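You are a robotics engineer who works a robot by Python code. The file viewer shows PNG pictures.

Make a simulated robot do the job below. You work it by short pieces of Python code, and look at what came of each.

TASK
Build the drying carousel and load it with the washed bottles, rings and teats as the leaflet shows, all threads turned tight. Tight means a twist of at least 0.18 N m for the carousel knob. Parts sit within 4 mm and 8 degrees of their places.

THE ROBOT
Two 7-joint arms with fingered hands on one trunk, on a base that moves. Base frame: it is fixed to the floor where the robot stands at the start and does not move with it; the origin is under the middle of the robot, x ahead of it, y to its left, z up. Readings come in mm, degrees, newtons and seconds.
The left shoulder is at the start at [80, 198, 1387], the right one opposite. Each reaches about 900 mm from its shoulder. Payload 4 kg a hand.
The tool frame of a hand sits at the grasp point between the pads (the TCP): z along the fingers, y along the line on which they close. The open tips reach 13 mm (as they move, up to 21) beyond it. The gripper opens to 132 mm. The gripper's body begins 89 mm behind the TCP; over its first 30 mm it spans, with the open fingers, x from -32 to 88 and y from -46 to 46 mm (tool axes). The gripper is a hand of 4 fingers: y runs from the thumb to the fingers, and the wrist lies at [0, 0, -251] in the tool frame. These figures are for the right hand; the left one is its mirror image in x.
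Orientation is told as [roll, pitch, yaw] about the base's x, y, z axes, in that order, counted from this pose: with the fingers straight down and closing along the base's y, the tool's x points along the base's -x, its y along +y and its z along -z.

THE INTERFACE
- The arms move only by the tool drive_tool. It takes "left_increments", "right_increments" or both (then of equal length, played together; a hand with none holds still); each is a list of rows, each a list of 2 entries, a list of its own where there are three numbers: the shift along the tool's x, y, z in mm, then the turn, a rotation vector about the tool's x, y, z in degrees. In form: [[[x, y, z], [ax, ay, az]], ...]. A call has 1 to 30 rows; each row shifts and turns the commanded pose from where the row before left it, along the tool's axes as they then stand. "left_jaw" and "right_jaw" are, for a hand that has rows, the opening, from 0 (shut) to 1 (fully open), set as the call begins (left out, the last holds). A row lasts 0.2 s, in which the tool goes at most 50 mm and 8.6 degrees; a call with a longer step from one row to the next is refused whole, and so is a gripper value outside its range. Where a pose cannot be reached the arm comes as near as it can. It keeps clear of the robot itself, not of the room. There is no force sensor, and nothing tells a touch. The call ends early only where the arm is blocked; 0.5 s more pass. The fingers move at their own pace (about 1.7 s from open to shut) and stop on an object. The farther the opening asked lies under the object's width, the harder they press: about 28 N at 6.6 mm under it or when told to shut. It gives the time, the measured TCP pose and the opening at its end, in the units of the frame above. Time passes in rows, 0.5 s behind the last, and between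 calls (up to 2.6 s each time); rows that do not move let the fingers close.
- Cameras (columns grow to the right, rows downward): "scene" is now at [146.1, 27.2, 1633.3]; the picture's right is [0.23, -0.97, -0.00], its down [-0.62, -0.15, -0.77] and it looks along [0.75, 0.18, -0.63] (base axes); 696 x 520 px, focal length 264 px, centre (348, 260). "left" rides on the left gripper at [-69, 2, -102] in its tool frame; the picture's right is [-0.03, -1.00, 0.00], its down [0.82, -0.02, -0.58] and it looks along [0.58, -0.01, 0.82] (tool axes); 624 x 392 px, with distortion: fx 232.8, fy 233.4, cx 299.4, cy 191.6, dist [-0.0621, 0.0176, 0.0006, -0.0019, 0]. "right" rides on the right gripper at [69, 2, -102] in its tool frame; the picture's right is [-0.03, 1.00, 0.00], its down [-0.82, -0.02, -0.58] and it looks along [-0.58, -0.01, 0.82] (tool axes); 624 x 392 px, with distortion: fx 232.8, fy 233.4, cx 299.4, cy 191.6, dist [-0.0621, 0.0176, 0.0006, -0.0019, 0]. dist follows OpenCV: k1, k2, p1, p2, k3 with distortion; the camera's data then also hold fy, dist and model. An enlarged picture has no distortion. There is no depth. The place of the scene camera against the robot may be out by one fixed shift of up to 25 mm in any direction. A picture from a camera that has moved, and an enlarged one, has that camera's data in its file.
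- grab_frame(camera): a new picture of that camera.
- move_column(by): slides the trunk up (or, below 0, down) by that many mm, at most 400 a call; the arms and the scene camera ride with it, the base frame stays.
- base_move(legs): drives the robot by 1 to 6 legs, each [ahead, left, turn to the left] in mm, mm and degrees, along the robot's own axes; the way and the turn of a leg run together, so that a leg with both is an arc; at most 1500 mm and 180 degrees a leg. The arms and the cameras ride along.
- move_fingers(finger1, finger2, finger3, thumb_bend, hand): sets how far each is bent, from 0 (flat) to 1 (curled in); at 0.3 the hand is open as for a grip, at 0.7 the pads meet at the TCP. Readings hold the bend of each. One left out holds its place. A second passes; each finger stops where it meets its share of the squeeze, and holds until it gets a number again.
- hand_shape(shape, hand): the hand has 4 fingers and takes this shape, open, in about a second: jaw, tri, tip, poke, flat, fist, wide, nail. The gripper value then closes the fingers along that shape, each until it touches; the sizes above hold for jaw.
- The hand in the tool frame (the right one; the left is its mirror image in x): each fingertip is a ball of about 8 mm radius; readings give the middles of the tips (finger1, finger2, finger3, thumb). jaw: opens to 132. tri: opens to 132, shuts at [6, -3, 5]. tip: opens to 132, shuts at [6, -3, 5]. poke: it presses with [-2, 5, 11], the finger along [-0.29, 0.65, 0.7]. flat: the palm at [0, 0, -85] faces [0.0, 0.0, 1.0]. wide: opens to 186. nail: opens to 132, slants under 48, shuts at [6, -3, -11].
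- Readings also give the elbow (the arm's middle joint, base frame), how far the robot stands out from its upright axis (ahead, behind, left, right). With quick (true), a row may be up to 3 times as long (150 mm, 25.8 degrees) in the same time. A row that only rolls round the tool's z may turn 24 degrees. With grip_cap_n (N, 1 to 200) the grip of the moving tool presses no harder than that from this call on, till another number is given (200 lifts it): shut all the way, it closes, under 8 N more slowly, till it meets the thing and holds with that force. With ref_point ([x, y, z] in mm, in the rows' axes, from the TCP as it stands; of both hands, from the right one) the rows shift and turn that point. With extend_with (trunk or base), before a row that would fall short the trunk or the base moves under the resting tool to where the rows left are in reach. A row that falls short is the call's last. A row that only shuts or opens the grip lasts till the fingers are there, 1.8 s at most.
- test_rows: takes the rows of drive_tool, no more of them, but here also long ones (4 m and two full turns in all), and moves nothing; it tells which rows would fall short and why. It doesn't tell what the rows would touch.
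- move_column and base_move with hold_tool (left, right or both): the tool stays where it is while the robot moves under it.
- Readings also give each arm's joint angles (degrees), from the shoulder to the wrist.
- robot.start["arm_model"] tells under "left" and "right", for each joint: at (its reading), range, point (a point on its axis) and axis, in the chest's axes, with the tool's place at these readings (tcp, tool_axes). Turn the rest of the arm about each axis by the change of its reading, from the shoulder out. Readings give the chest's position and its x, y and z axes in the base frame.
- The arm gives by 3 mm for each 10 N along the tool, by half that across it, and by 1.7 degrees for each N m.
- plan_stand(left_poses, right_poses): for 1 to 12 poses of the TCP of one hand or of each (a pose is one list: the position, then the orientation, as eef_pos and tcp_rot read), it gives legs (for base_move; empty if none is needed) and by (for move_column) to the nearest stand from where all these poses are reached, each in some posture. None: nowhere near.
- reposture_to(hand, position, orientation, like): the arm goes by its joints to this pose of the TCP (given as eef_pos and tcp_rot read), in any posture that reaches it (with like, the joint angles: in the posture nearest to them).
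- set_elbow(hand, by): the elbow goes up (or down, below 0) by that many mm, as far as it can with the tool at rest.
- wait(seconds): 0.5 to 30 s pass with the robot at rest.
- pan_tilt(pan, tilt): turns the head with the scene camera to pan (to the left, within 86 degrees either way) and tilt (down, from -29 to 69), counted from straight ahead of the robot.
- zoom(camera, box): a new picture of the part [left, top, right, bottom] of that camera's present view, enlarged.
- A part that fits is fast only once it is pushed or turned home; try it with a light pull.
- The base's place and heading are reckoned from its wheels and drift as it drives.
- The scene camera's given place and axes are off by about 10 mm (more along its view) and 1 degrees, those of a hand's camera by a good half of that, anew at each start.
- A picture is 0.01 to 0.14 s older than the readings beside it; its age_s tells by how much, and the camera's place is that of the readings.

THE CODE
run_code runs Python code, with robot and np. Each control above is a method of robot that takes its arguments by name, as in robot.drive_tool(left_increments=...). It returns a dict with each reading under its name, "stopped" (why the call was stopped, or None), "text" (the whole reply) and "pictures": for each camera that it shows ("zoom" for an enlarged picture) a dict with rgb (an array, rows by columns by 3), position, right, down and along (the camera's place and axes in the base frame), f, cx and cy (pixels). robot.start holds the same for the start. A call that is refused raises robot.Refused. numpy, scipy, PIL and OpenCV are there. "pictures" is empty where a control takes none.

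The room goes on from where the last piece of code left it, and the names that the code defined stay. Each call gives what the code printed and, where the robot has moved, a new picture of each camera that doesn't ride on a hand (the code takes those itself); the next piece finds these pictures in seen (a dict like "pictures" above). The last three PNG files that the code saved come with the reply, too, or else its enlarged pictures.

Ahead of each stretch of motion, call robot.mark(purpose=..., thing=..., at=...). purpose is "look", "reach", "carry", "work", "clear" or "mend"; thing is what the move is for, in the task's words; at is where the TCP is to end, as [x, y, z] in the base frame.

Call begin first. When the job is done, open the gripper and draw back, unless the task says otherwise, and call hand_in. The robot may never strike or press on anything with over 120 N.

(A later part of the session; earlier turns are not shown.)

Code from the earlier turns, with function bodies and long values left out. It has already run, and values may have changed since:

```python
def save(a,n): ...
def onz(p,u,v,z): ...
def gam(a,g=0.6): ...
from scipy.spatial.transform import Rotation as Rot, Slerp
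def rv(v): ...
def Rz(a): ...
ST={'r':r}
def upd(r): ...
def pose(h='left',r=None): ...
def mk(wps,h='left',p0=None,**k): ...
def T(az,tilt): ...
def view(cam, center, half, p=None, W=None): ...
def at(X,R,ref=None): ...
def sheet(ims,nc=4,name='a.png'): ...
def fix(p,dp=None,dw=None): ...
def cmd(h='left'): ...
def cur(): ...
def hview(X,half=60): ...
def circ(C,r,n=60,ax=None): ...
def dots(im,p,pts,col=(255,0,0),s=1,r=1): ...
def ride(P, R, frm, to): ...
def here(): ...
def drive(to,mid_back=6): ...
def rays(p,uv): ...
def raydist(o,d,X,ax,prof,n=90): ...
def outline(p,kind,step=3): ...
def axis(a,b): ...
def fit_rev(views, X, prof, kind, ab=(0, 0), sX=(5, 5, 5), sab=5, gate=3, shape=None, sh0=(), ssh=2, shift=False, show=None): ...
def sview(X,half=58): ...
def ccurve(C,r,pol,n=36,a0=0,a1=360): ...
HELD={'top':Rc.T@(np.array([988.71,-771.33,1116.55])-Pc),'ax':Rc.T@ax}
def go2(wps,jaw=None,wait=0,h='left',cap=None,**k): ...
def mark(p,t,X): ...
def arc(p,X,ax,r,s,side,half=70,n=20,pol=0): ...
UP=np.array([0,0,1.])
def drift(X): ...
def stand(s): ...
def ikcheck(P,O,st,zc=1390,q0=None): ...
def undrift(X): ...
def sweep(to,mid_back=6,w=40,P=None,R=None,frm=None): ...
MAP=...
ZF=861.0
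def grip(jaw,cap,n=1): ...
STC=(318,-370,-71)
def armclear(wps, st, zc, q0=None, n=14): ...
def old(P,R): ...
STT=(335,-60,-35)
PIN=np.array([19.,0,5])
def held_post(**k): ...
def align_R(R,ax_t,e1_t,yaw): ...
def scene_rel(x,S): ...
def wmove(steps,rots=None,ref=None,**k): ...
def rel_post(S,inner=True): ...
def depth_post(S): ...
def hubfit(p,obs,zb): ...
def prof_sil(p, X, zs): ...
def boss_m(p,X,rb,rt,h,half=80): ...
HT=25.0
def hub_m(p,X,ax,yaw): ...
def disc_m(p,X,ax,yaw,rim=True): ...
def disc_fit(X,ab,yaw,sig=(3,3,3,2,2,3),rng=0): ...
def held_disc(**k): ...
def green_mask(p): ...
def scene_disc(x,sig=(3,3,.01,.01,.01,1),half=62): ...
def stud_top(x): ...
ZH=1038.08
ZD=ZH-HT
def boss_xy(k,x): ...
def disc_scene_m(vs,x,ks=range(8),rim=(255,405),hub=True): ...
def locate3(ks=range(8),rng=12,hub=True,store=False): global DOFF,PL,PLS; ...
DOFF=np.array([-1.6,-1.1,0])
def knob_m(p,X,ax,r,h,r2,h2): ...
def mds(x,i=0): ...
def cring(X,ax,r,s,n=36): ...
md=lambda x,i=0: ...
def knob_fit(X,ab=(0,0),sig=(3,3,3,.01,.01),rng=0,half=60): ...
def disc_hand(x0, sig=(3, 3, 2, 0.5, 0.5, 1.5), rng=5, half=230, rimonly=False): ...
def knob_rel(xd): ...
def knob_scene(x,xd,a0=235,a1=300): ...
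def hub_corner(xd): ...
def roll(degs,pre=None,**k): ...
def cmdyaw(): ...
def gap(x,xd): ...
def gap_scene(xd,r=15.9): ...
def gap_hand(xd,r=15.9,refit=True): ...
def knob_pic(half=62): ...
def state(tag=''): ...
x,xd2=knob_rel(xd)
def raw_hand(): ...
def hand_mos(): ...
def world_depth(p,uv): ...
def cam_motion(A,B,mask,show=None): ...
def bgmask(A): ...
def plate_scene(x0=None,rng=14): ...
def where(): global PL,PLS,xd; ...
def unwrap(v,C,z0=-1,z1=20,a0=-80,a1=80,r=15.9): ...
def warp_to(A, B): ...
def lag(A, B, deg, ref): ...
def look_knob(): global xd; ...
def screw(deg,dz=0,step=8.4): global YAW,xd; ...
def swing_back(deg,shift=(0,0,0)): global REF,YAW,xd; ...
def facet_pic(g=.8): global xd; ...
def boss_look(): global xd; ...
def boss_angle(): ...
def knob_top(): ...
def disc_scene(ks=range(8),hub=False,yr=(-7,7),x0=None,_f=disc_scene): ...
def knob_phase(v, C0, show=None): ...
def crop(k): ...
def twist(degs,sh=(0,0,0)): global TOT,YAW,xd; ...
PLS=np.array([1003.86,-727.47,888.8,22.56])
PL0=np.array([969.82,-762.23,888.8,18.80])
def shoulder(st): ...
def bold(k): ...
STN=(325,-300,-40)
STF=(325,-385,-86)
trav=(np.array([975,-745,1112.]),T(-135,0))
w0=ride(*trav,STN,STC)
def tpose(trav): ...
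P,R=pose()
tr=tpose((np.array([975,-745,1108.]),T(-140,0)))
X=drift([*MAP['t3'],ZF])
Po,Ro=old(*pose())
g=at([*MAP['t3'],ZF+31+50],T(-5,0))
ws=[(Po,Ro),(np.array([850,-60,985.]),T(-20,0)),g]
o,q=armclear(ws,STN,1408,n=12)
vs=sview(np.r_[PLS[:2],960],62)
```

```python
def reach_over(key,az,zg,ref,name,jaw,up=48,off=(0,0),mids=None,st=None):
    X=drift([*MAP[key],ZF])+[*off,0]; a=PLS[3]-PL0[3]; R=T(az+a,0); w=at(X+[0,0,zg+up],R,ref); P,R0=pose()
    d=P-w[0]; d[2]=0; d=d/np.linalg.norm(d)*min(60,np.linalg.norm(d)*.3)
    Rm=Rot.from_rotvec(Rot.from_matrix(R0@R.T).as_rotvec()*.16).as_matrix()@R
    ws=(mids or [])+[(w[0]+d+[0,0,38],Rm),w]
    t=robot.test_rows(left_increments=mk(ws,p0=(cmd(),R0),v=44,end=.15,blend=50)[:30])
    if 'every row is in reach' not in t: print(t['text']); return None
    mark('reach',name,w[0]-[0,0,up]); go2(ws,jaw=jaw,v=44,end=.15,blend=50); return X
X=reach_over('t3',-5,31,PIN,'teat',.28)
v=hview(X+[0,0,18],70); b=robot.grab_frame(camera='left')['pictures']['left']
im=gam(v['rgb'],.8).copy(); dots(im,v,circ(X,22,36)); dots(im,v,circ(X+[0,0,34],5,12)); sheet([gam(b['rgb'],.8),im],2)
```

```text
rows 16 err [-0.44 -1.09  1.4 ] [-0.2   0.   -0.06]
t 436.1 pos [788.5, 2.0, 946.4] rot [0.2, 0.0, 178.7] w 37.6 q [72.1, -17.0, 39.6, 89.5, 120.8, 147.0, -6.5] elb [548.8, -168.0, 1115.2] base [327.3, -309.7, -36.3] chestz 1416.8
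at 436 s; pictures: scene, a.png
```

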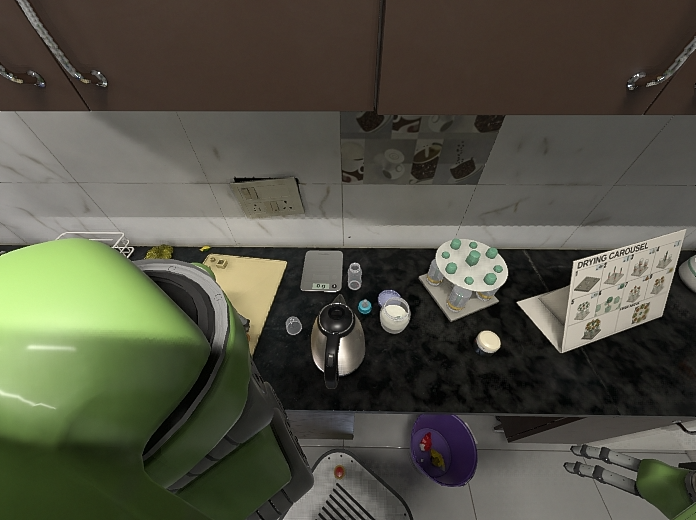

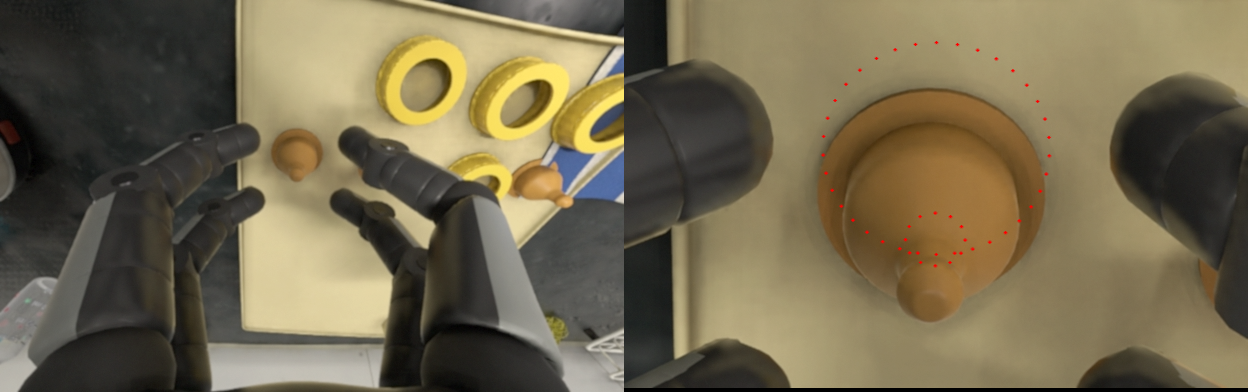

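```python
b=fix(robot.grab_frame(camera='left')['pictures']['left'])
v3=hview(X+[10,0,18],52); X1=drift([*MAP['t1'],ZF])+[10,0,0]; v1=fix(view('left',(543,184),52))
def teat_prof(rf=22.3,r1=16.6,r2=15.6,r3=12.5,r4=7.5,rn=4.4,rb=5.3,H=37):
    return [(0,0),(rf,0),(rf,1.8),(r1,1.8),(r2,H*.27),(r3,H*.45),(r4,H*.62),(rn,H*.76),(rb,H*.88),(rb*.7,H*.97),(0,H)]
S0t=(22.3,16.6,15.6,12.5,7.5,4.4,5.3,37)
sh=[]; x3=fit_rev([v3],X+[10.5,-.5,0],None,'orange',sX=(4,4,.1),sab=.1,gate=3,shape=teat_prof,sh0=S0t,ssh=3,show=sh)
print(onz(v1,300,200,870)-X1)
sheet([gam(v3['rgb'],.8),gam(v1['rgb'],.8),sh[0]],2)
```

```text
fit [817.14   1.88 861.     0.     0.01  22.54  16.6   15.6   12.5    7.5
   4.32   6.12  39.89] sd [0.14 0.07 0.1  0.1  0.1 ] n [232] rms 0.07
[2.12 4.5  9.  ]
at 436 s; pictures: a.png
```

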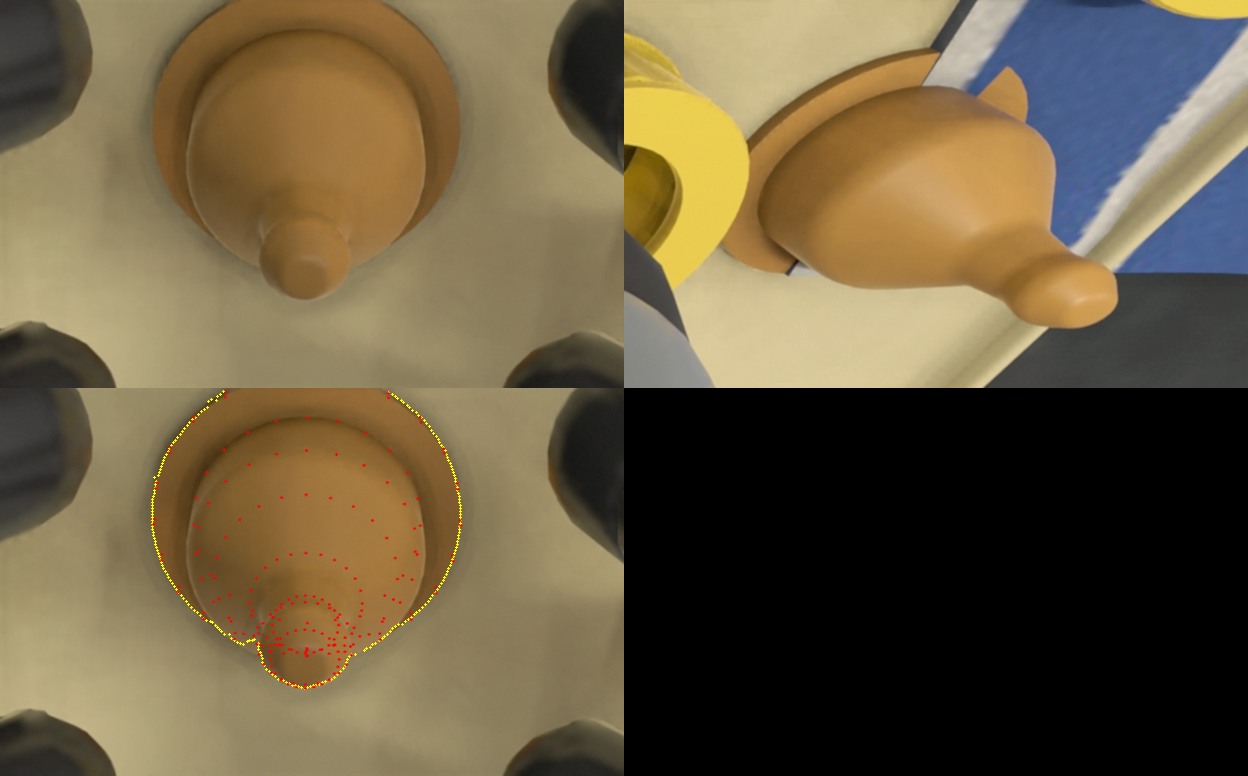

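```python
def teat_prof(r1=16.8,z1=13,r2=13,z2=20,r3=5.6,z3=28,rn=4.8,rb=5.6,zb=37,H=42):
    return [(0,0),(22.5,0),(22.5,1.8),(r1,1.8),(r1,z1),(r2,z2),(r3,z3),(rn,(z3+zb)/2-1),(rb,zb),(rb*.78,zb+(H-zb)*.62),(rb*.35,H-.3),(0,H)]
S0t=(16.8,13,13,20,5.6,28,4.8,5.6,37,42)
sh=[]; Xa=onz(v1,330,95,862.8); Xb=onz(v1,100,250,862.8); print(Xa,Xb,X1)
best=None
uv=outline(v1,'orange'); d=rays(v1,uv)[::4]
for dx in range(-12,13,2):
    for dy in range(-12,13,2):
        e=raydist(v1['position'],d,X1+[dx,dy,0],UP,teat_prof(),n=30); sc=np.minimum(np.abs(e),2).mean()
        if best is None or sc<best[0]: best=(sc,dx,dy)
print(best)
x1=fit_rev([v1],X1+[best[1],best[2],0],None,'orange',sX=(4,4,.1),sab=.1,gate=3,shape=teat_prof,sh0=S0t,ssh=2,show=sh)
v3=hview(x3[:3]+[0,0,14],60)
x3=fit_rev([v3],x3[:3],None,'orange',sX=(4,4,.1),sab=.1,gate=2,shape=teat_prof,sh0=x1[5:],ssh=.7,show=sh)
sheet(sh,2)
```

```text
[826.41 236.48 862.8 ] [858.18 216.01 862.8 ] [840.32 230.94 861.  ]
(np.float64(0.7676436811867723), 0, 0)
fit [841.06 231.3  861.     0.02  -0.02  16.5   13.89  12.31  19.18   5.98
  26.53   5.21   5.59  36.58  41.15] sd [0.12 0.2  0.1  0.09 0.1 ] n [287] rms 0.07
fit [817.02   1.84 861.    -0.01   0.01  16.43  13.84  12.3   19.18   5.98
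  26.53   5.21   5.56  36.59  40.63] sd [0.11 0.07 0.1  0.1  0.1 ] n [242] rms 0.06
at 436 s; pictures: a.png
```

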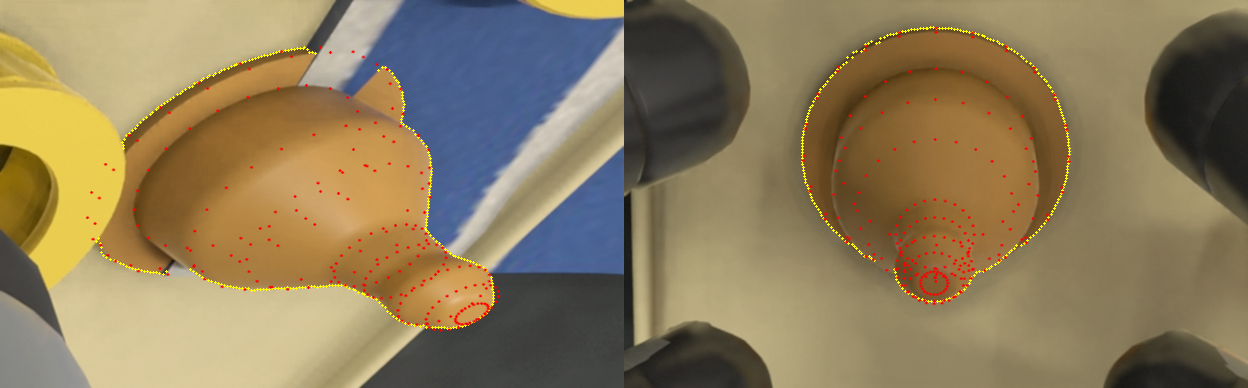

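```python
TP=teat_prof(16.5,13.9,12.3,19.2,6,26.5,5.2,5.6,36.6,41.)
ZG=33.5
def move_rel(Pt,Rt=None,fr=(.3,.35,.25,.1),lat=(.55,.35,.1,0),**k):
    # straight move of the measured TCP to Pt; sideways part done early
    P,R=cur(); d=np.array(Pt,float)-P; rot=np.zeros(3) if Rt is None else np.degrees(Rot.from_matrix(Rt@R.T).as_rotvec())
    return wmove([[d[0]*l,d[1]*l,d[2]*f] for f,l in zip(fr,lat)],[rot*l for l in lat],**k)
def teat_fit(X,sX=(3,3,.1),sab=.1,half=62,gate=2.5,ab=(0,0)):
    v=hview(X+[0,0,14],half); sh=[]; x=fit_rev([v],X,TP,'orange',ab=ab,sX=sX,sab=sab,gate=gate,show=sh)
    print('nipple in tool',v['R'].T@(x[:3]+axis(*x[3:5])*ZG-v['P'])); return x,sh[0],v
Xt=x3[:3].copy(); P,R=cur(); tg=at(Xt+[0,0,ZG],R)[0]; mark('reach','teat',tg)
move_rel(tg)
x,im,v=teat_fit(Xt,half=75); im2=im.copy(); print(ST['r']['left_fingertips'],cur()[0]-tg); save(im)
```

```text
t 437.3 pos [796.9, 1.7, 898.6] rot [0.2, 0.0, 178.7] w 37.6 q [71.2, -11.9, 29.1, 89.5, 129.0, 136.2, 2.6] elb [545.8, -169.4, 1099.1] base [327.3, -309.7, -36.3] chestz 1411.3
fit [818.01   1.58 860.99  -0.02   0.  ] sd [0.11 0.07 0.1  0.1  0.09] n [264] rms 0.07
nipple in tool [20.14  0.45  4.26]
[[-17.9, 26.5, 5.2], [18.8, 26.6, 4.3], [17.8, -26.2, 5.1], [-18.4, -27.2, 4.9]] [-0.64 -0.2  -0.81]
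Traceback (most recent call last):
  File "code249", line 12, in <module>
    x,im,v=teat_fit(Xt,half=75); im2=im.copy(); print(ST['r']['left_fingertips'],cur()[0]-tg); save(im)
                                                                                               ~~~~^^^^
TypeError: save() missing 1 required positional argument: 'n'
at 437 s; pictures: scene, 2203_zoom.png
```

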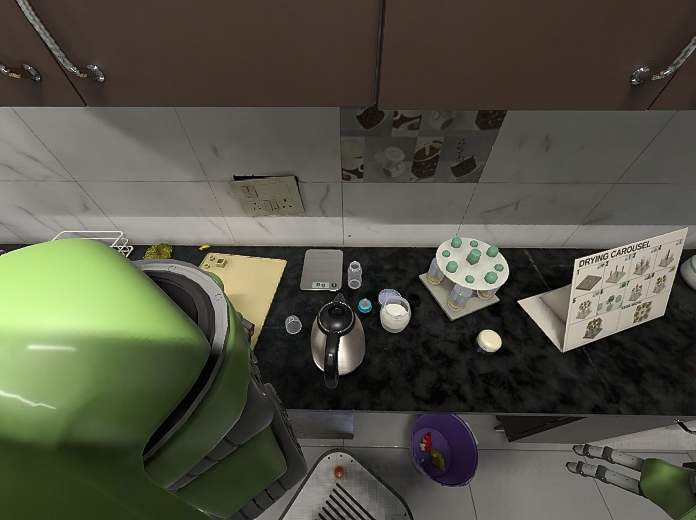

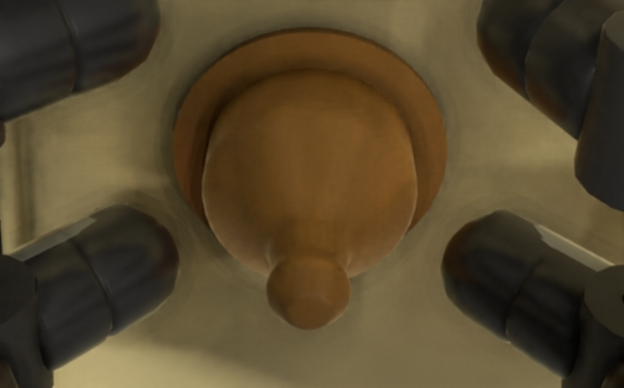

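```python
Xt=x[:3].copy()
def close_on(sh,jaw,cap,n=5):
    rows=[[[float(a) for a in sh],[0,0,0]]]+[[[0,0,0],[0,0,0]]]*(n-1)
    r=upd(robot.drive_tool(left_increments=rows,left_jaw=float(jaw),grip_cap_n=cap)); print('t',r['time'],'w',r['left_grip_width'],r['left_fingertips']); return r
close_on([1.2,.3,-.3],0,12,3)
x,im,v=teat_fit(Xt,sX=(3,3,.7),sab=3,half=75,gate=1.5); save(im,'a.png')
```

```text
t 438.4 w 13.6 [[-18.1, 17.0, 5.0], [17.6, 15.7, 5.2], [18.4, -13.6, 5.2], [-17.6, -12.7, 6.0]]
fit [817.58   3.34 861.5   -0.65  -0.07] sd [0.24 0.09 0.37 0.53 0.31] n [193] rms 0.09
nipple in tool [18.95 -0.31  4.9 ]
at 438 s; pictures: scene, a.png
```

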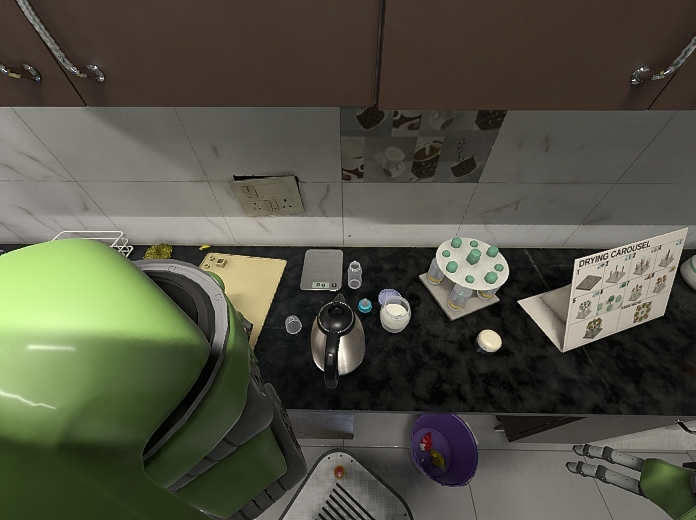

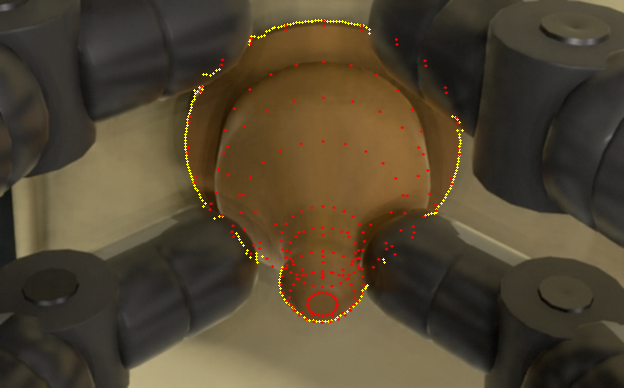

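```python
x,im,v=teat_fit(x[:3],sX=(3,3,.7),sab=3,half=75,gate=1.5); save(im,'a.png')
def trav_for(k,st,az,rad=565,z=1112):
    s=shoulder(st); d=bold(k)-s; n=np.linalg.norm(d); return (s+d/n*min(rad,max(n-19,535))+[0,0,z],T(az,0))
def carry_path(trav,st,up=45):
    P,R=cur(); wT=ride(*tpose(trav),here(),stand(st)); return [(P+[0,0,up],R),wT]
def chk(ws,zc=1410):
    h=here(); a=PLS[3]-PL0[3]; s=undrift([h[0],h[1],0]); o,q=armclear([old(*pose())]+[old(*w) for w in ws],(s[0],s[1],h[2]-a),zc,n=12)
    print('kettle',[c[2] for c in o],'ik',max(c[3] for c in o),'q6',max(c[4][5] for c in o),'end q',o[-1][4],'elbow z',o[-1][1][2]); return q
ST7=(320,-375,-79); trav=trav_for(7,ST7,-60); print(trav[0]); ws=carry_path(trav,ST7); print(ws[-1][0]); q=chk(ws)
print(sweep(stand(ST7),P=ws[-1][0],R=ws[-1][1],w=20)); print(ikcheck(*at(bold(7)+[0,0,ZD+ZG],T(-60,0)),ST7,1410,q))
```

```text
fit [817.45   2.81 861.49  -0.5   -2.23] sd [0.38 0.37 0.59 0.73 0.69] n [66] rms 0.11
nipple in tool [18.82  1.51  5.16]
[ 982.61 -753.44 1112.  ]
[1070.9  -138.46 1112.  ]
kettle [96, 97, 98, 90, 82, 75, 71, 69, 72, 82, 95, 106, 112] ik 0.0 q6 163.0 end q [42.0, 39.0, 33.0, 45.0, 111.0, 158.0, -2.0] elbow z 1260.0
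[(1082, -252, 'wall', 86, 'cab', 45), (1083, -326, 'wall', 77, 'cab', 46), (1077, -400, 'wall', 75, 'cab', 48), (1065, -473, 'wall', 79, 'cab', 50), (1054, -545, 'wall', 84, 'cab', 47), (1036, -617, 'wall', 95, 'cab', 44), (1012, -686, 'wall', 113, 'cab', 43), (982, -753, 'wall', 137, 'cab', 42)]
(array([ 43.,  61.,   5.,  32., 138., 122.,  24.]), np.float64(0.0), array([ 784., -599., 1294.]))
at 439 s; pictures: a.png
```

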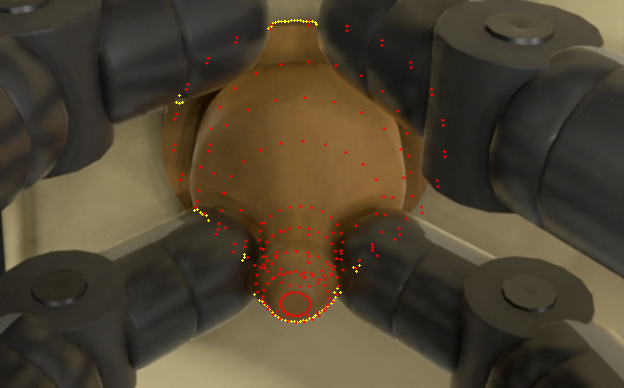

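```python
def carry_up(name,trav,st,Xend,up=45,v=42):
    ws=carry_path(trav,st,up); t=robot.test_rows(left_increments=mk(ws,p0=(cmd(),pose()[1]),v=v,start=.2,blend=40)[:30])
    if 'every row is in reach' not in t: print(t['text']); return False
    mark('carry',name,Xend); go2(ws,v=v,start=.2,blend=40); print(ST['r']['left_fingertips']); return True
carry_up('teat',trav,ST7,at(drift(bold(7))+[0,0,ZD+ZG],T(-56,0))[0])
P,R=cur(); x,im,v=teat_fit(P+R@[19,1,5]-[0,0,ZG],sX=(3,3,1),sab=4,half=75,gate=2); save(im,'a.png')
```

```text
rows 12 err [ 2.3  -1.54 -3.9 ] [0.09 0.29 0.2 ]
t 441.6 pos [1073.2, -140.0, 1108.1] rot [0.0, -0.3, 162.9] w 0.2 q [42.1, 39.4, 29.9, 46.3, 113.0, 155.9, 0.1] elb [784.4, -169.0, 1263.7] base [327.3, -309.7, -36.3] chestz 1418.0
[[-18.0, 7.3, 4.6], [17.4, 12.4, 4.7], [18.1, -9.0, 4.7], [-17.8, -3.5, 4.7]]
fit [1091.98 -147.55 1069.96   -0.12    1.26] sd [0.79 0.32 0.88 0.61 0.37] n [90] rms 0.18
nipple in tool [18.41  1.7   5.14]
at 442 s; pictures: scene, a.png
```

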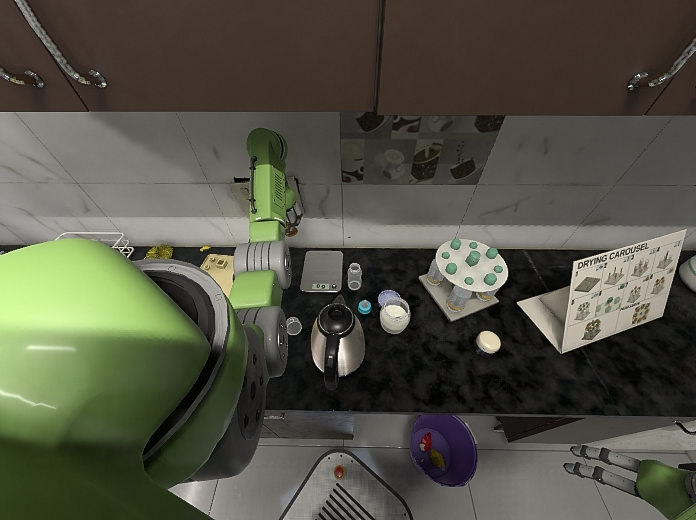

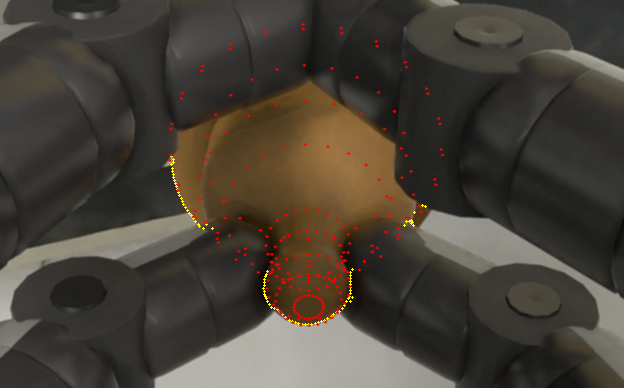

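```python
drive(stand(ST7))
def disc_scene_m(vs,x,ks=range(8),rim=(255,405),hub=False):
    o=[]
    for k in ks:
        C=boss_xy(k,x)+[0,0,ZD]; o+=[ccurve(C+[0,0,25.8],11.45,0,24) if k%2==0 else ccurve(C+[0,0,11.9],9.47,0,24),arc(vs,C,UP,15.8 if k%2==0 else 12.6,0,-1,80,20)]
    return o+[ccurve([*x[:2],ZD],110.4,0,80,*rim)]
im=locate3(ks=(2,3,4,5,6),rng=12,hub=False)
xd,i3=disc_hand(np.r_[PLS[:2]+DOFF[:2],ZH,-.2,-.3,PLS[3]+.4],sig=(4,4,1.5,.15,.15,1.5),rng=6,half=200); sheet([gam(im,.8),i3],2)
```

```text
[[23.5, -29.2, -19.47], [36.9, -8.7, -19.47]] took 3.099999999999966
t 444.7 pos [1007.7, -740.3, 1109.6] rot [-0.1, -0.2, 122.4] w 0.2 q [42.1, 39.4, 29.8, 46.4, 113.1, 155.8, 0.3] elb [768.6, -572.9, 1260.3] base [327.7, -383.4, -76.8] chestz 1418.1
curves [1001.38 -730.81   22.24] sd [0.12 0.11 0.09] n 227 med 0.47
coarse [ 0. -3.  0.] 3.72 PLS [1003.08 -729.9   888.8    22.34]
curves [1001.64 -730.64 1038.74   -0.17   -0.32   23.05] sd [0.16 0.17 0.36 0.15 0.15 0.13] n 81 med 0.71
at 445 s; pictures: scene, a.png
```

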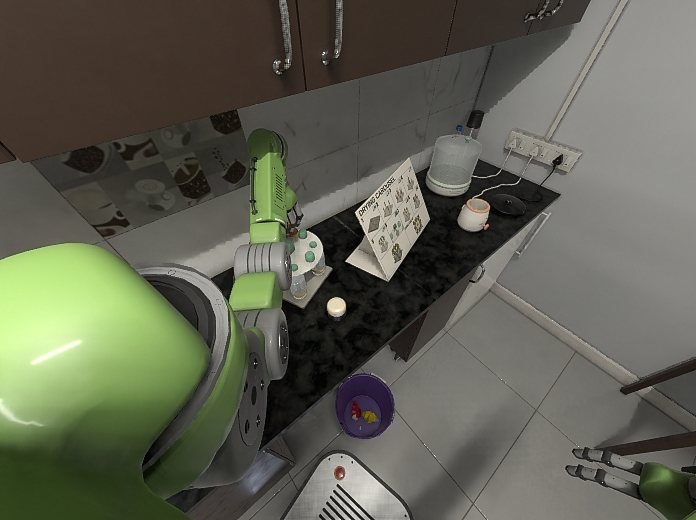

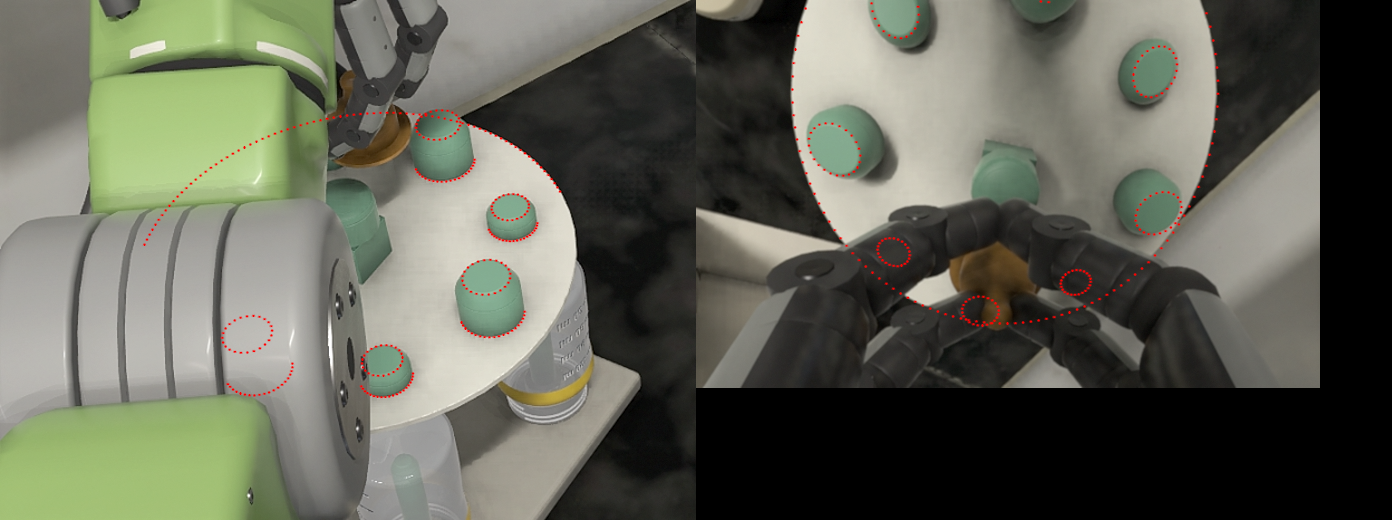

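```python
def held_teat(nip=None,ax=None):
    P,R=cur(); nip=HELD.get('nip',np.array([18.5,1.5,5.1])) if nip is None else nip; a=R@HELD.get('tax',np.array([0,0,-1.])); ab=np.degrees(np.arctan(a[:2]/a[2]))
    x,im,v=teat_fit(P+R@nip-a*ZG,sX=(3,3,1),sab=4,half=75,gate=1.6,ab=ab); a=axis(*x[3:5])
    HELD.update(base=v['R'].T@(x[:3]-v['P']),tax=v['R'].T@a,nip=v['R'].T@(x[:3]+a*ZG-v['P'])); print('base in tool',HELD['base'],'tilt',x[3:5]); return x,im
def boss_now(k): return boss_xy(k,[xd[0],xd[1],(xd[5]*2+PLS[3]+DOFF[2])/3])+[0,0,ZD]
x,im=held_teat(); B=boss_now(7); P,R=cur(); tg=B+[0,0,19]-R@HELD['base']; print(B,tg-P)
go2([(cmd()+tg-P,R)],v=30,start=.5,end=.2)
x,im=held_teat()
xd,i3=disc_hand(xd,sig=(3,3,1.,.1,.1,1.),rng=0,half=300); B=boss_now(7); print('teat - boss',x[:3]-B)
vs=sview(B+[0,0,20],30); i2=gam(vs['rgb'],.8).copy(); dots(i2,vs,circ(x[:3],22.5,36)); dots(i2,vs,circ(boss_xy(7,PLS[[0,1,3]]+DOFF)+[0,0,ZD],12.6,36),(0,0,255)); sheet([im,i3,i2],2)
```

```text
fit [1016.01 -758.1  1070.7    -1.64    1.97] sd [0.4  0.7  0.8  0.47 0.56] n [82] rms 0.08
nipple in tool [18.8   1.77  5.06]
base in tool [20.43  1.66 38.52] tilt [-1.64  1.97]
[1076.25 -761.13 1013.08] [ 59.62  -2.95 -38.77]
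rows 5 err [ 0.41  0.32 -1.41] [-0.06  0.    0.06]
t 446.9 pos [1067.6, -742.5, 1069.5] rot [-0.1, -0.2, 122.5] w 0.2 q [45.0, 60.2, 3.5, 38.9, 133.8, 128.5, 18.1] elb [805.1, -578.9, 1288.4] base [327.7, -383.4, -76.8] chestz 1418.4
fit [1077.58 -760.48 1030.9    -1.74    3.26] sd [0.42 0.74 0.81 0.5  0.6 ] n [81] rms 0.11
nipple in tool [18.72  1.64  5.12]
base in tool [20.97  1.84 38.54] tilt [-1.74  3.26]
curves [1003.6  -730.8  1038.17   -0.17   -0.34   22.71] sd [0.26 0.26 0.36 0.1  0.1  0.16] n 62 med 0.52
teat - boss [-0.51  1.09 17.82]
at 447 s; pictures: scene, a.png
```

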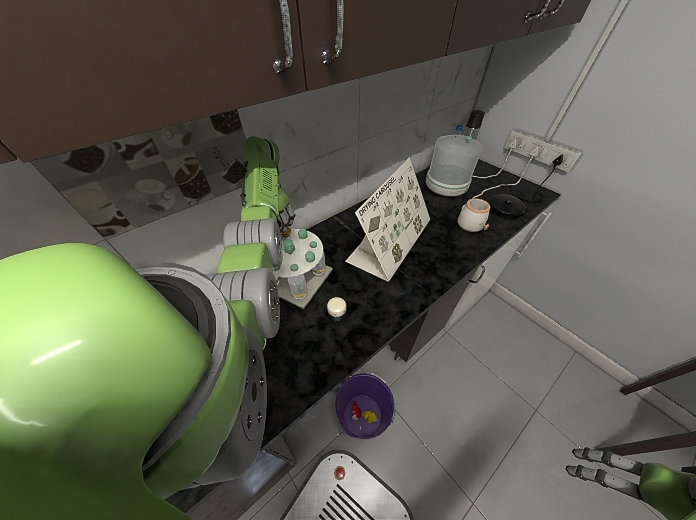

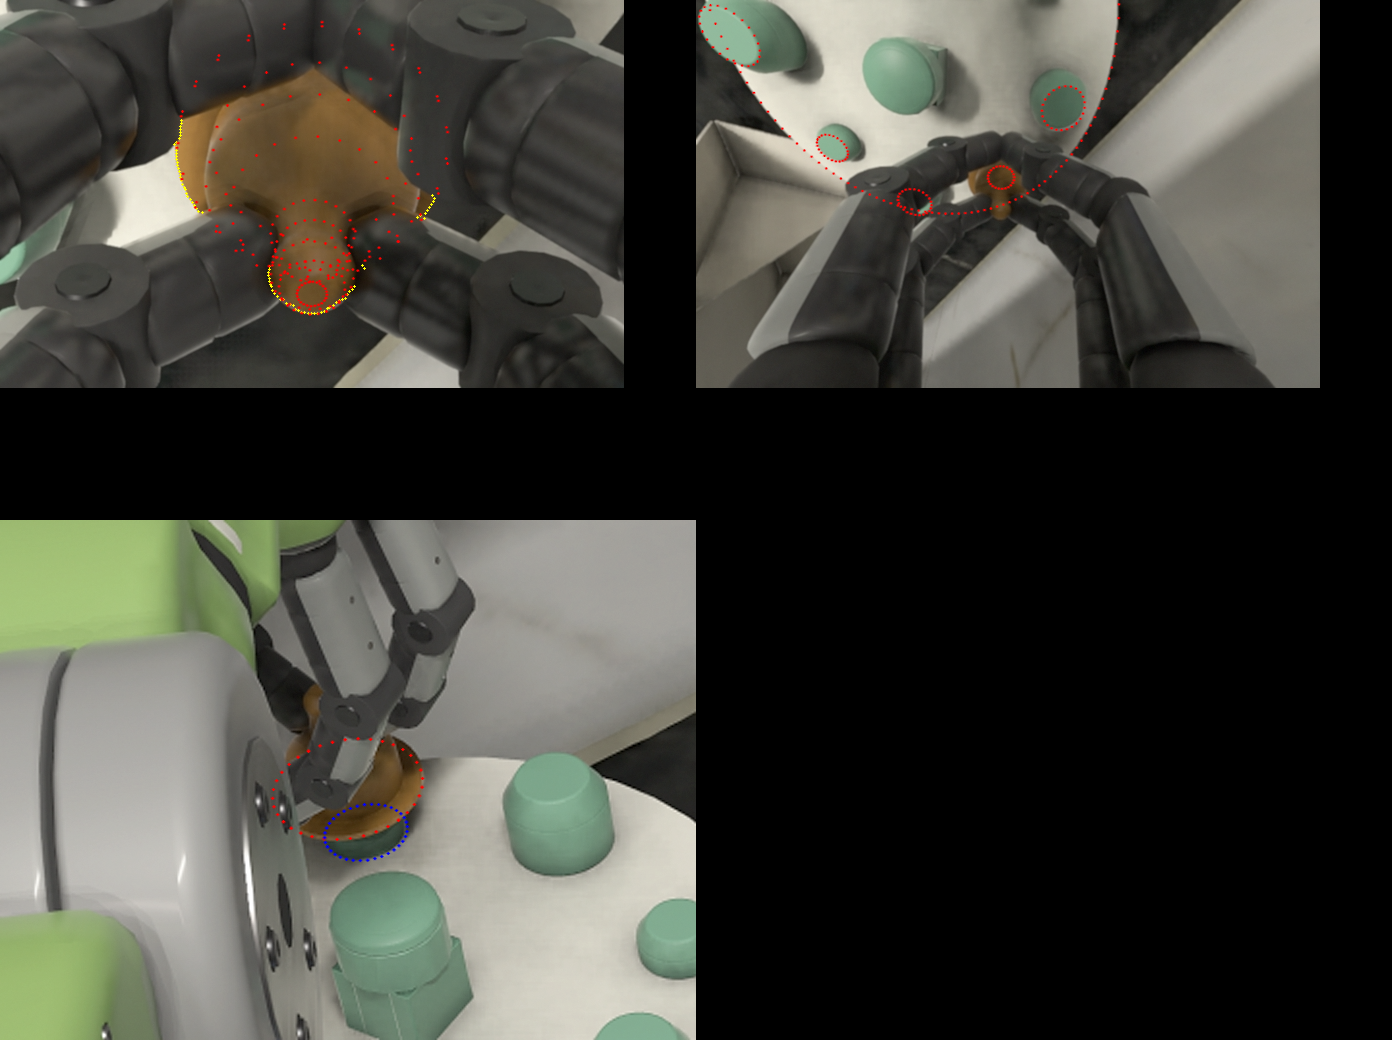

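```python
def lower(d,fr=(.38,.34,.2,.08),lat=(.8,.2,0,0),**k):
    return wmove([[d[0]*l,d[1]*l,d[2]*f] for f,l in zip(fr,lat)],**k)
def seat_look(k,fit=None,r=22.5):
    global xd
    x,im=(fit or held_teat)(); xd,i3=disc_hand(xd,sig=(3,3,1.,.1,.1,1.),rng=0,half=300); B=boss_now(k); print('part - boss',x[:3]-B,'cmd-meas',cmd()-cur()[0])
    vs=sview(B+[0,0,12],30); i2=gam(vs['rgb'],.8).copy(); Bs=boss_xy(k,PLS[[0,1,3]]+DOFF)+[0,0,ZD]; dots(i2,vs,circ(Bs,r,36),(0,0,255)); sheet([im,i2],2); return x,B
lower(B-x[:3]+[0,0,-.3]); x,B=seat_look(7)
```

```text
t 448.1 pos [1067.5, -744.7, 1054.0] rot [-0.1, -0.2, 122.5] w 0.2 q [44.9, 61.1, 0.9, 38.9, 135.5, 125.9, 19.9] elb [803.8, -580.7, 1282.8] base [327.7, -383.4, -76.8] chestz 1410.7
fit [1077.61 -762.57 1014.81   -1.97    4.15] sd [0.34 0.52 0.62 0.5  0.57] n [85] rms 0.16
nipple in tool [18.88  1.53  5.46]
base in tool [21.63  1.91 38.84] tilt [-1.97  4.15]
curves [1003.17 -730.99 1039.31   -0.16   -0.34   22.64] sd [0.27 0.25 0.32 0.1  0.1  0.16] n 56 med 0.47
part - boss [-0.03 -0.74  1.73] cmd-meas [ 0.04 -0.04 -1.3 ]
at 448 s; pictures: scene, a.png
```

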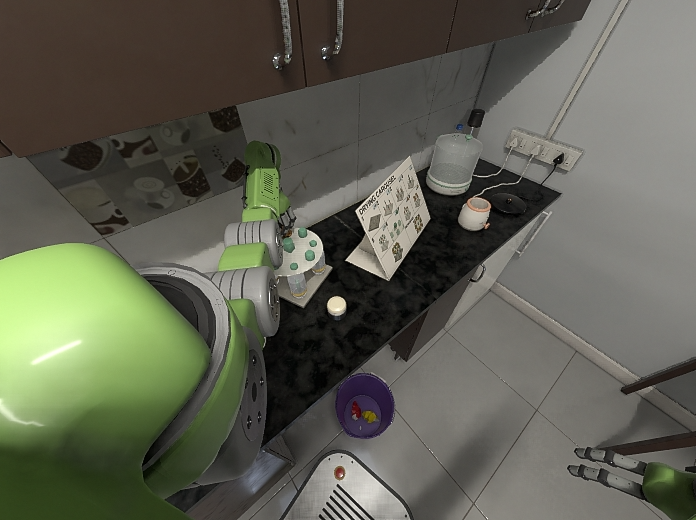

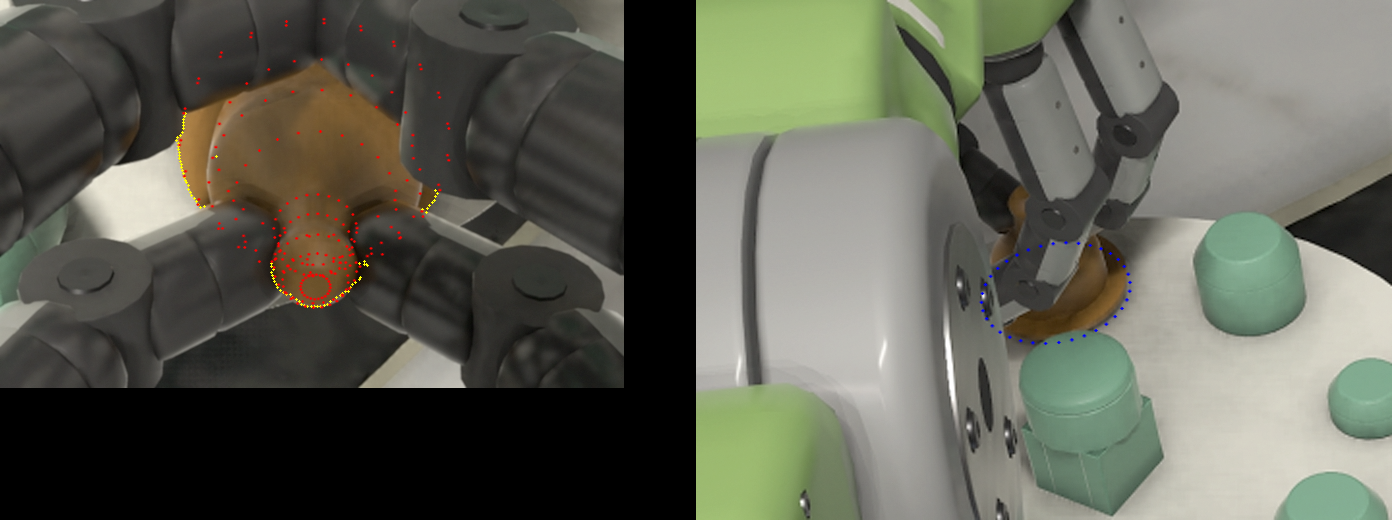

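```python
def let_go(name,k,jaw,fit):
    global xd
    P=cur()[0]; mark('clear',name,P+[0,0,55]); grip(jaw,12,1); B=boss_now(k)
    x,im,v=fit(B); xd,i3=disc_hand(xd,sig=(3,3,1.,.1,.1,1.),rng=0,half=300); B=boss_now(k); print('part - boss',x[:3]-B,'disc z',xd[2]-HT,'tilt',x[3:5])
    vs=sview(B+[0,0,12],30); i2=gam(vs['rgb'],.8).copy(); Bs=boss_xy(k,PLS[[0,1,3]]+DOFF)+[0,0,ZD]; dots(i2,vs,circ(Bs,22.5 if k%2 else 29,36),(0,0,255)); sheet([im,i2],2); return x
tfit=lambda B:teat_fit(B,sX=(3,3,2),sab=4,half=75,gate=2.5)
x=let_go('teat',7,.27,tfit)
```

```text
grip 449.4 35.9 [[-17.7, 25.9, 5.5], [18.7, 26.1, 5.3], [17.8, -26.1, 4.8], [-18.0, -25.0, 5.8]]
fit [1077.71 -761.08 1012.81   -0.24    0.28] sd [0.13 0.18 0.35 0.38 0.37] n [218] rms 0.04
nipple in tool [19.92  0.72  7.75]
curves [1003.29 -730.8  1039.64   -0.15   -0.34   22.72] sd [0.25 0.23 0.29 0.1  0.1  0.15] n 55 med 0.47
part - boss [-0.08  0.48 -0.27] disc z 1014.6384607899267 tilt [-0.24  0.28]
at 449 s; pictures: scene, a.png
```

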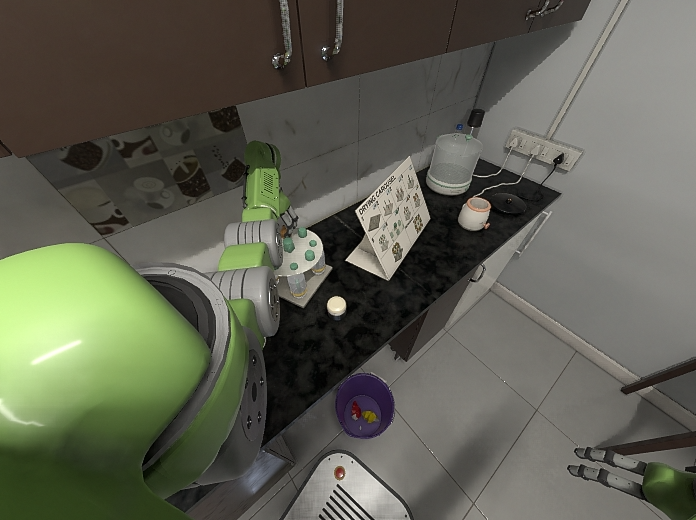

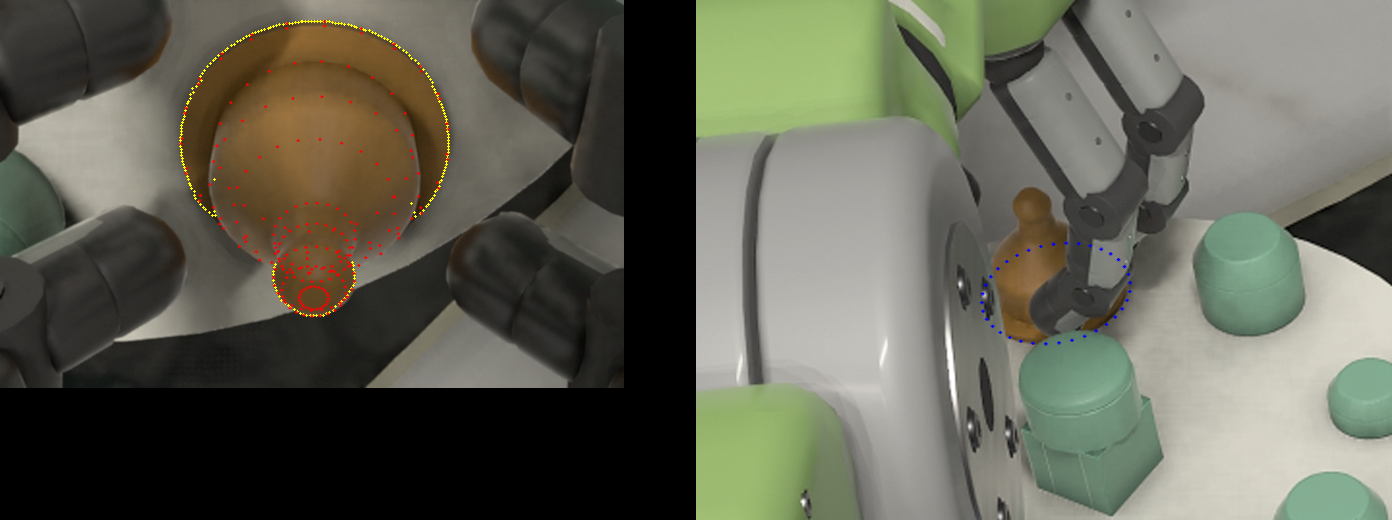

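```python
for t in ('t1','t2','t3','r1','r2','r3','r4'): MAP[t]=[MAP[t][0]+10,MAP[t][1]-.5]
MAP['t4']=[1003,185]
def depart(name,st,az,up=30,rad=565,z=1104):
    P,R=pose(); s=shoulder(st); Po,_=old(P,R); d=Po-s; d[2]=0; n=np.linalg.norm(d); tr=tpose((s+d/n*min(rad,max(n,535))+[0,0,z],T(az,0)))
    mark('clear',name,tr[0]); go2([(cmd()+[0,0,up],R),tr],start=.35,blend=25,v=40,end=.4)
def to_tray(name,key,st,zg):
    sw=sweep(stand(st)); print('wall',min(s[3] for s in sw),'cab',min(s[5] for s in sw)); assert min(s[3] for s in sw)>35 and min(s[5] for s in sw)>25
    mark('reach',name,drift([*MAP[key],ZF+zg])); drive(stand(st))
depart('teat',ST7,-55); to_tray('teat','t2',STN,ZG)
g=tpose(at([*MAP['t2'],ZF+ZG+45],T(10,0))); chk([(g[0]+[50,-30,38],g[1]),g])
```

```text
rows 5 err [ 2.46 -1.72 -0.5 ] [-0.12  0.16  0.06]
t 451.1 pos [1021.6, -716.1, 1103.5] rot [0.2, 0.0, 128.6] w 35.7 q [45.0, 39.6, 27.4, 49.9, 110.6, 159.1, 0.7] elb [774.1, -561.5, 1250.2] base [327.7, -383.4, -76.8] chestz 1413.0
wall 69 cab 43
[[-36.4, 10.9, 20.17], [-22.1, 31.5, 20.17]] took 2.6999999999999886
t 453.8 pos [1072.6, -112.3, 1104.3] rot [0.2, 0.0, 169.0] w 35.3 q [45.0, 39.5, 27.5, 49.8, 110.5, 159.2, 0.5] elb [786.7, -155.2, 1249.6] base [330.3, -308.1, -36.2] chestz 1413.2
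kettle [109, 102, 92, 84, 80, 79, 82, 88, 95, 103, 110, 114, 116] ik 0.0 q6 164.0 end q [78.0, -2.0, 30.0, 83.0, 120.0, 147.0, 2.0] elbow z 1113.0
at 454 s; pictures: scene
```

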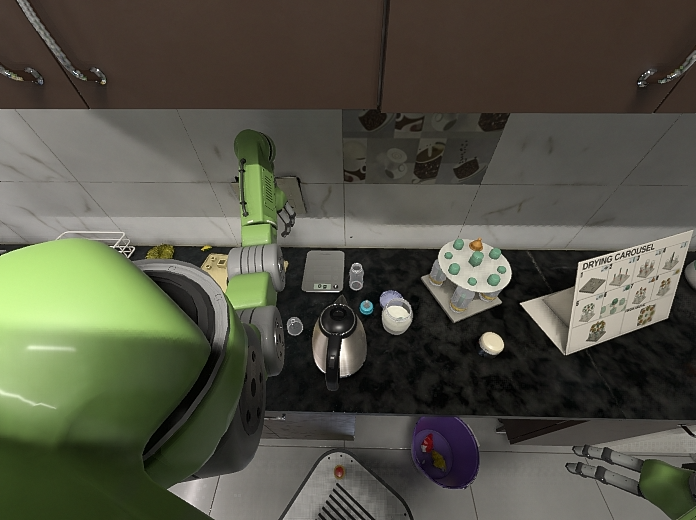

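```python
def find_teat(X,rng=10):
    v=hview(X+[0,0,14],66); uv=outline(v,'orange'); d=rays(v,uv)[::5]; best=None
    for dx in range(-rng,rng+1,2):
        for dy in range(-rng,rng+1,2):
            sc=np.minimum(np.abs(raydist(v['position'],d,X+[dx,dy,0],UP,TP,n=24)),2).mean()
            if best is None or sc<best[0]: best=(sc,dx,dy)
    print('coarse',best); return teat_fit(X+[best[1],best[2],0],half=64),best[0]
def down_to_teat(Xt):
    P,R=cur(); tg=at(Xt+[.5,0,ZG+.3],R)[0]; mark('reach','teat',tg); move_rel(tg); return teat_fit(Xt,half=75)
X=reach_over('t2',10,ZG,PIN,'teat',.28,up=45)
(x,im,v),sc=find_teat(X)
if sc<.9:
    x,im2,v=down_to_teat(x[:3]); sheet([im,im2],2)
else: save(im,'a.png')
```

```text
rows 11 err [-1.13  0.04 -1.  ] [-0.22  0.05 -0.04]
t 457.1 pos [810.7, 74.7, 943.5] rot [0.2, -0.1, -166.5] w 36.5 q [78.8, -2.3, 29.8, 83.5, 122.9, 144.3, 3.8] elb [589.0, -125.3, 1118.0] base [330.4, -308.1, -36.3] chestz 1418.0
coarse (np.float64(1.063735650936211), 0, -4)
fit [829.39  75.16 860.98  -0.02  -0.  ] sd [0.1  0.08 0.1  0.1  0.1 ] n [239] rms 0.06
nipple in tool [20.36  4.05 48.54]
at 457 s; pictures: scene, a.png
```

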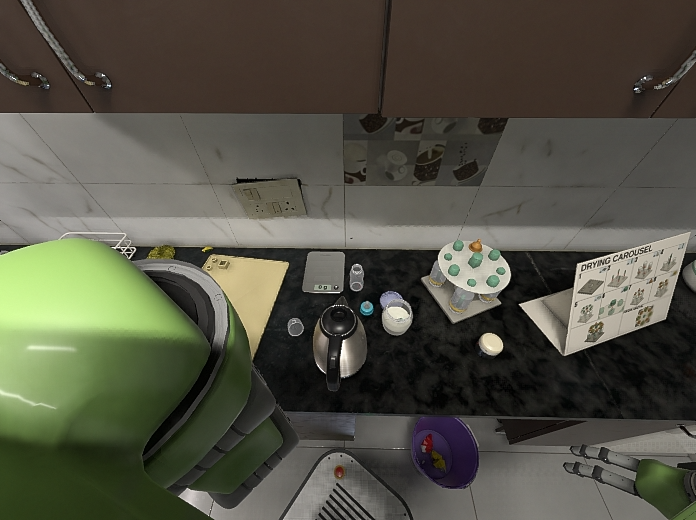

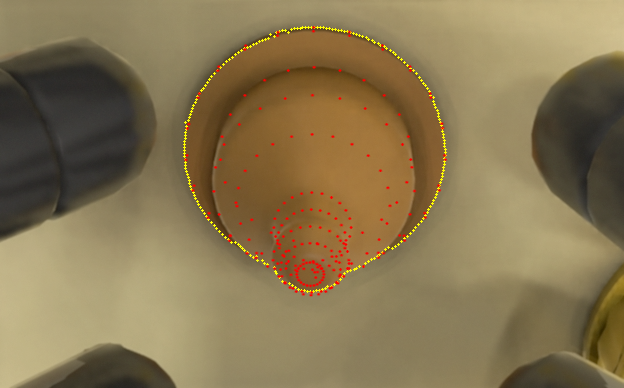

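```python
def take_teat(Xt):
    x,im,v=down_to_teat(Xt); n=v['R'].T@(x[:3]+[0,0,ZG]-v['P']); e=n-[18.8,1.2,5.0]
    if np.abs(e).max()>3: save(im,'a.png'); print('off',e); return None
    close_on(e,0,12,3); HELD.update(nip=np.array([18.6,1.5,5.1]),tax=np.array([0,0,-1.])); return x,im
res=take_teat(x[:3])
```

```text
t 458.3 pos [814.1, 69.1, 899.7] rot [0.1, -0.2, -166.5] w 36.5 q [77.9, 0.4, 21.6, 84.1, 130.0, 134.7, 11.8] elb [585.5, -130.0, 1102.5] base [330.4, -308.1, -36.3] chestz 1412.2
fit [830.32  75.74 861.03  -0.01  -0.01] sd [0.11 0.08 0.1  0.1  0.09] n [259] rms 0.17
nipple in tool [18.07 -1.31  6.69]
t 459.4 w 11.1 [[-18.6, 15.1, 5.4], [17.8, 13.6, 5.5], [18.4, -13.8, 5.1], [-17.9, -12.9, 5.1]]
at 459 s; pictures: scene, 2285_zoom.png
```

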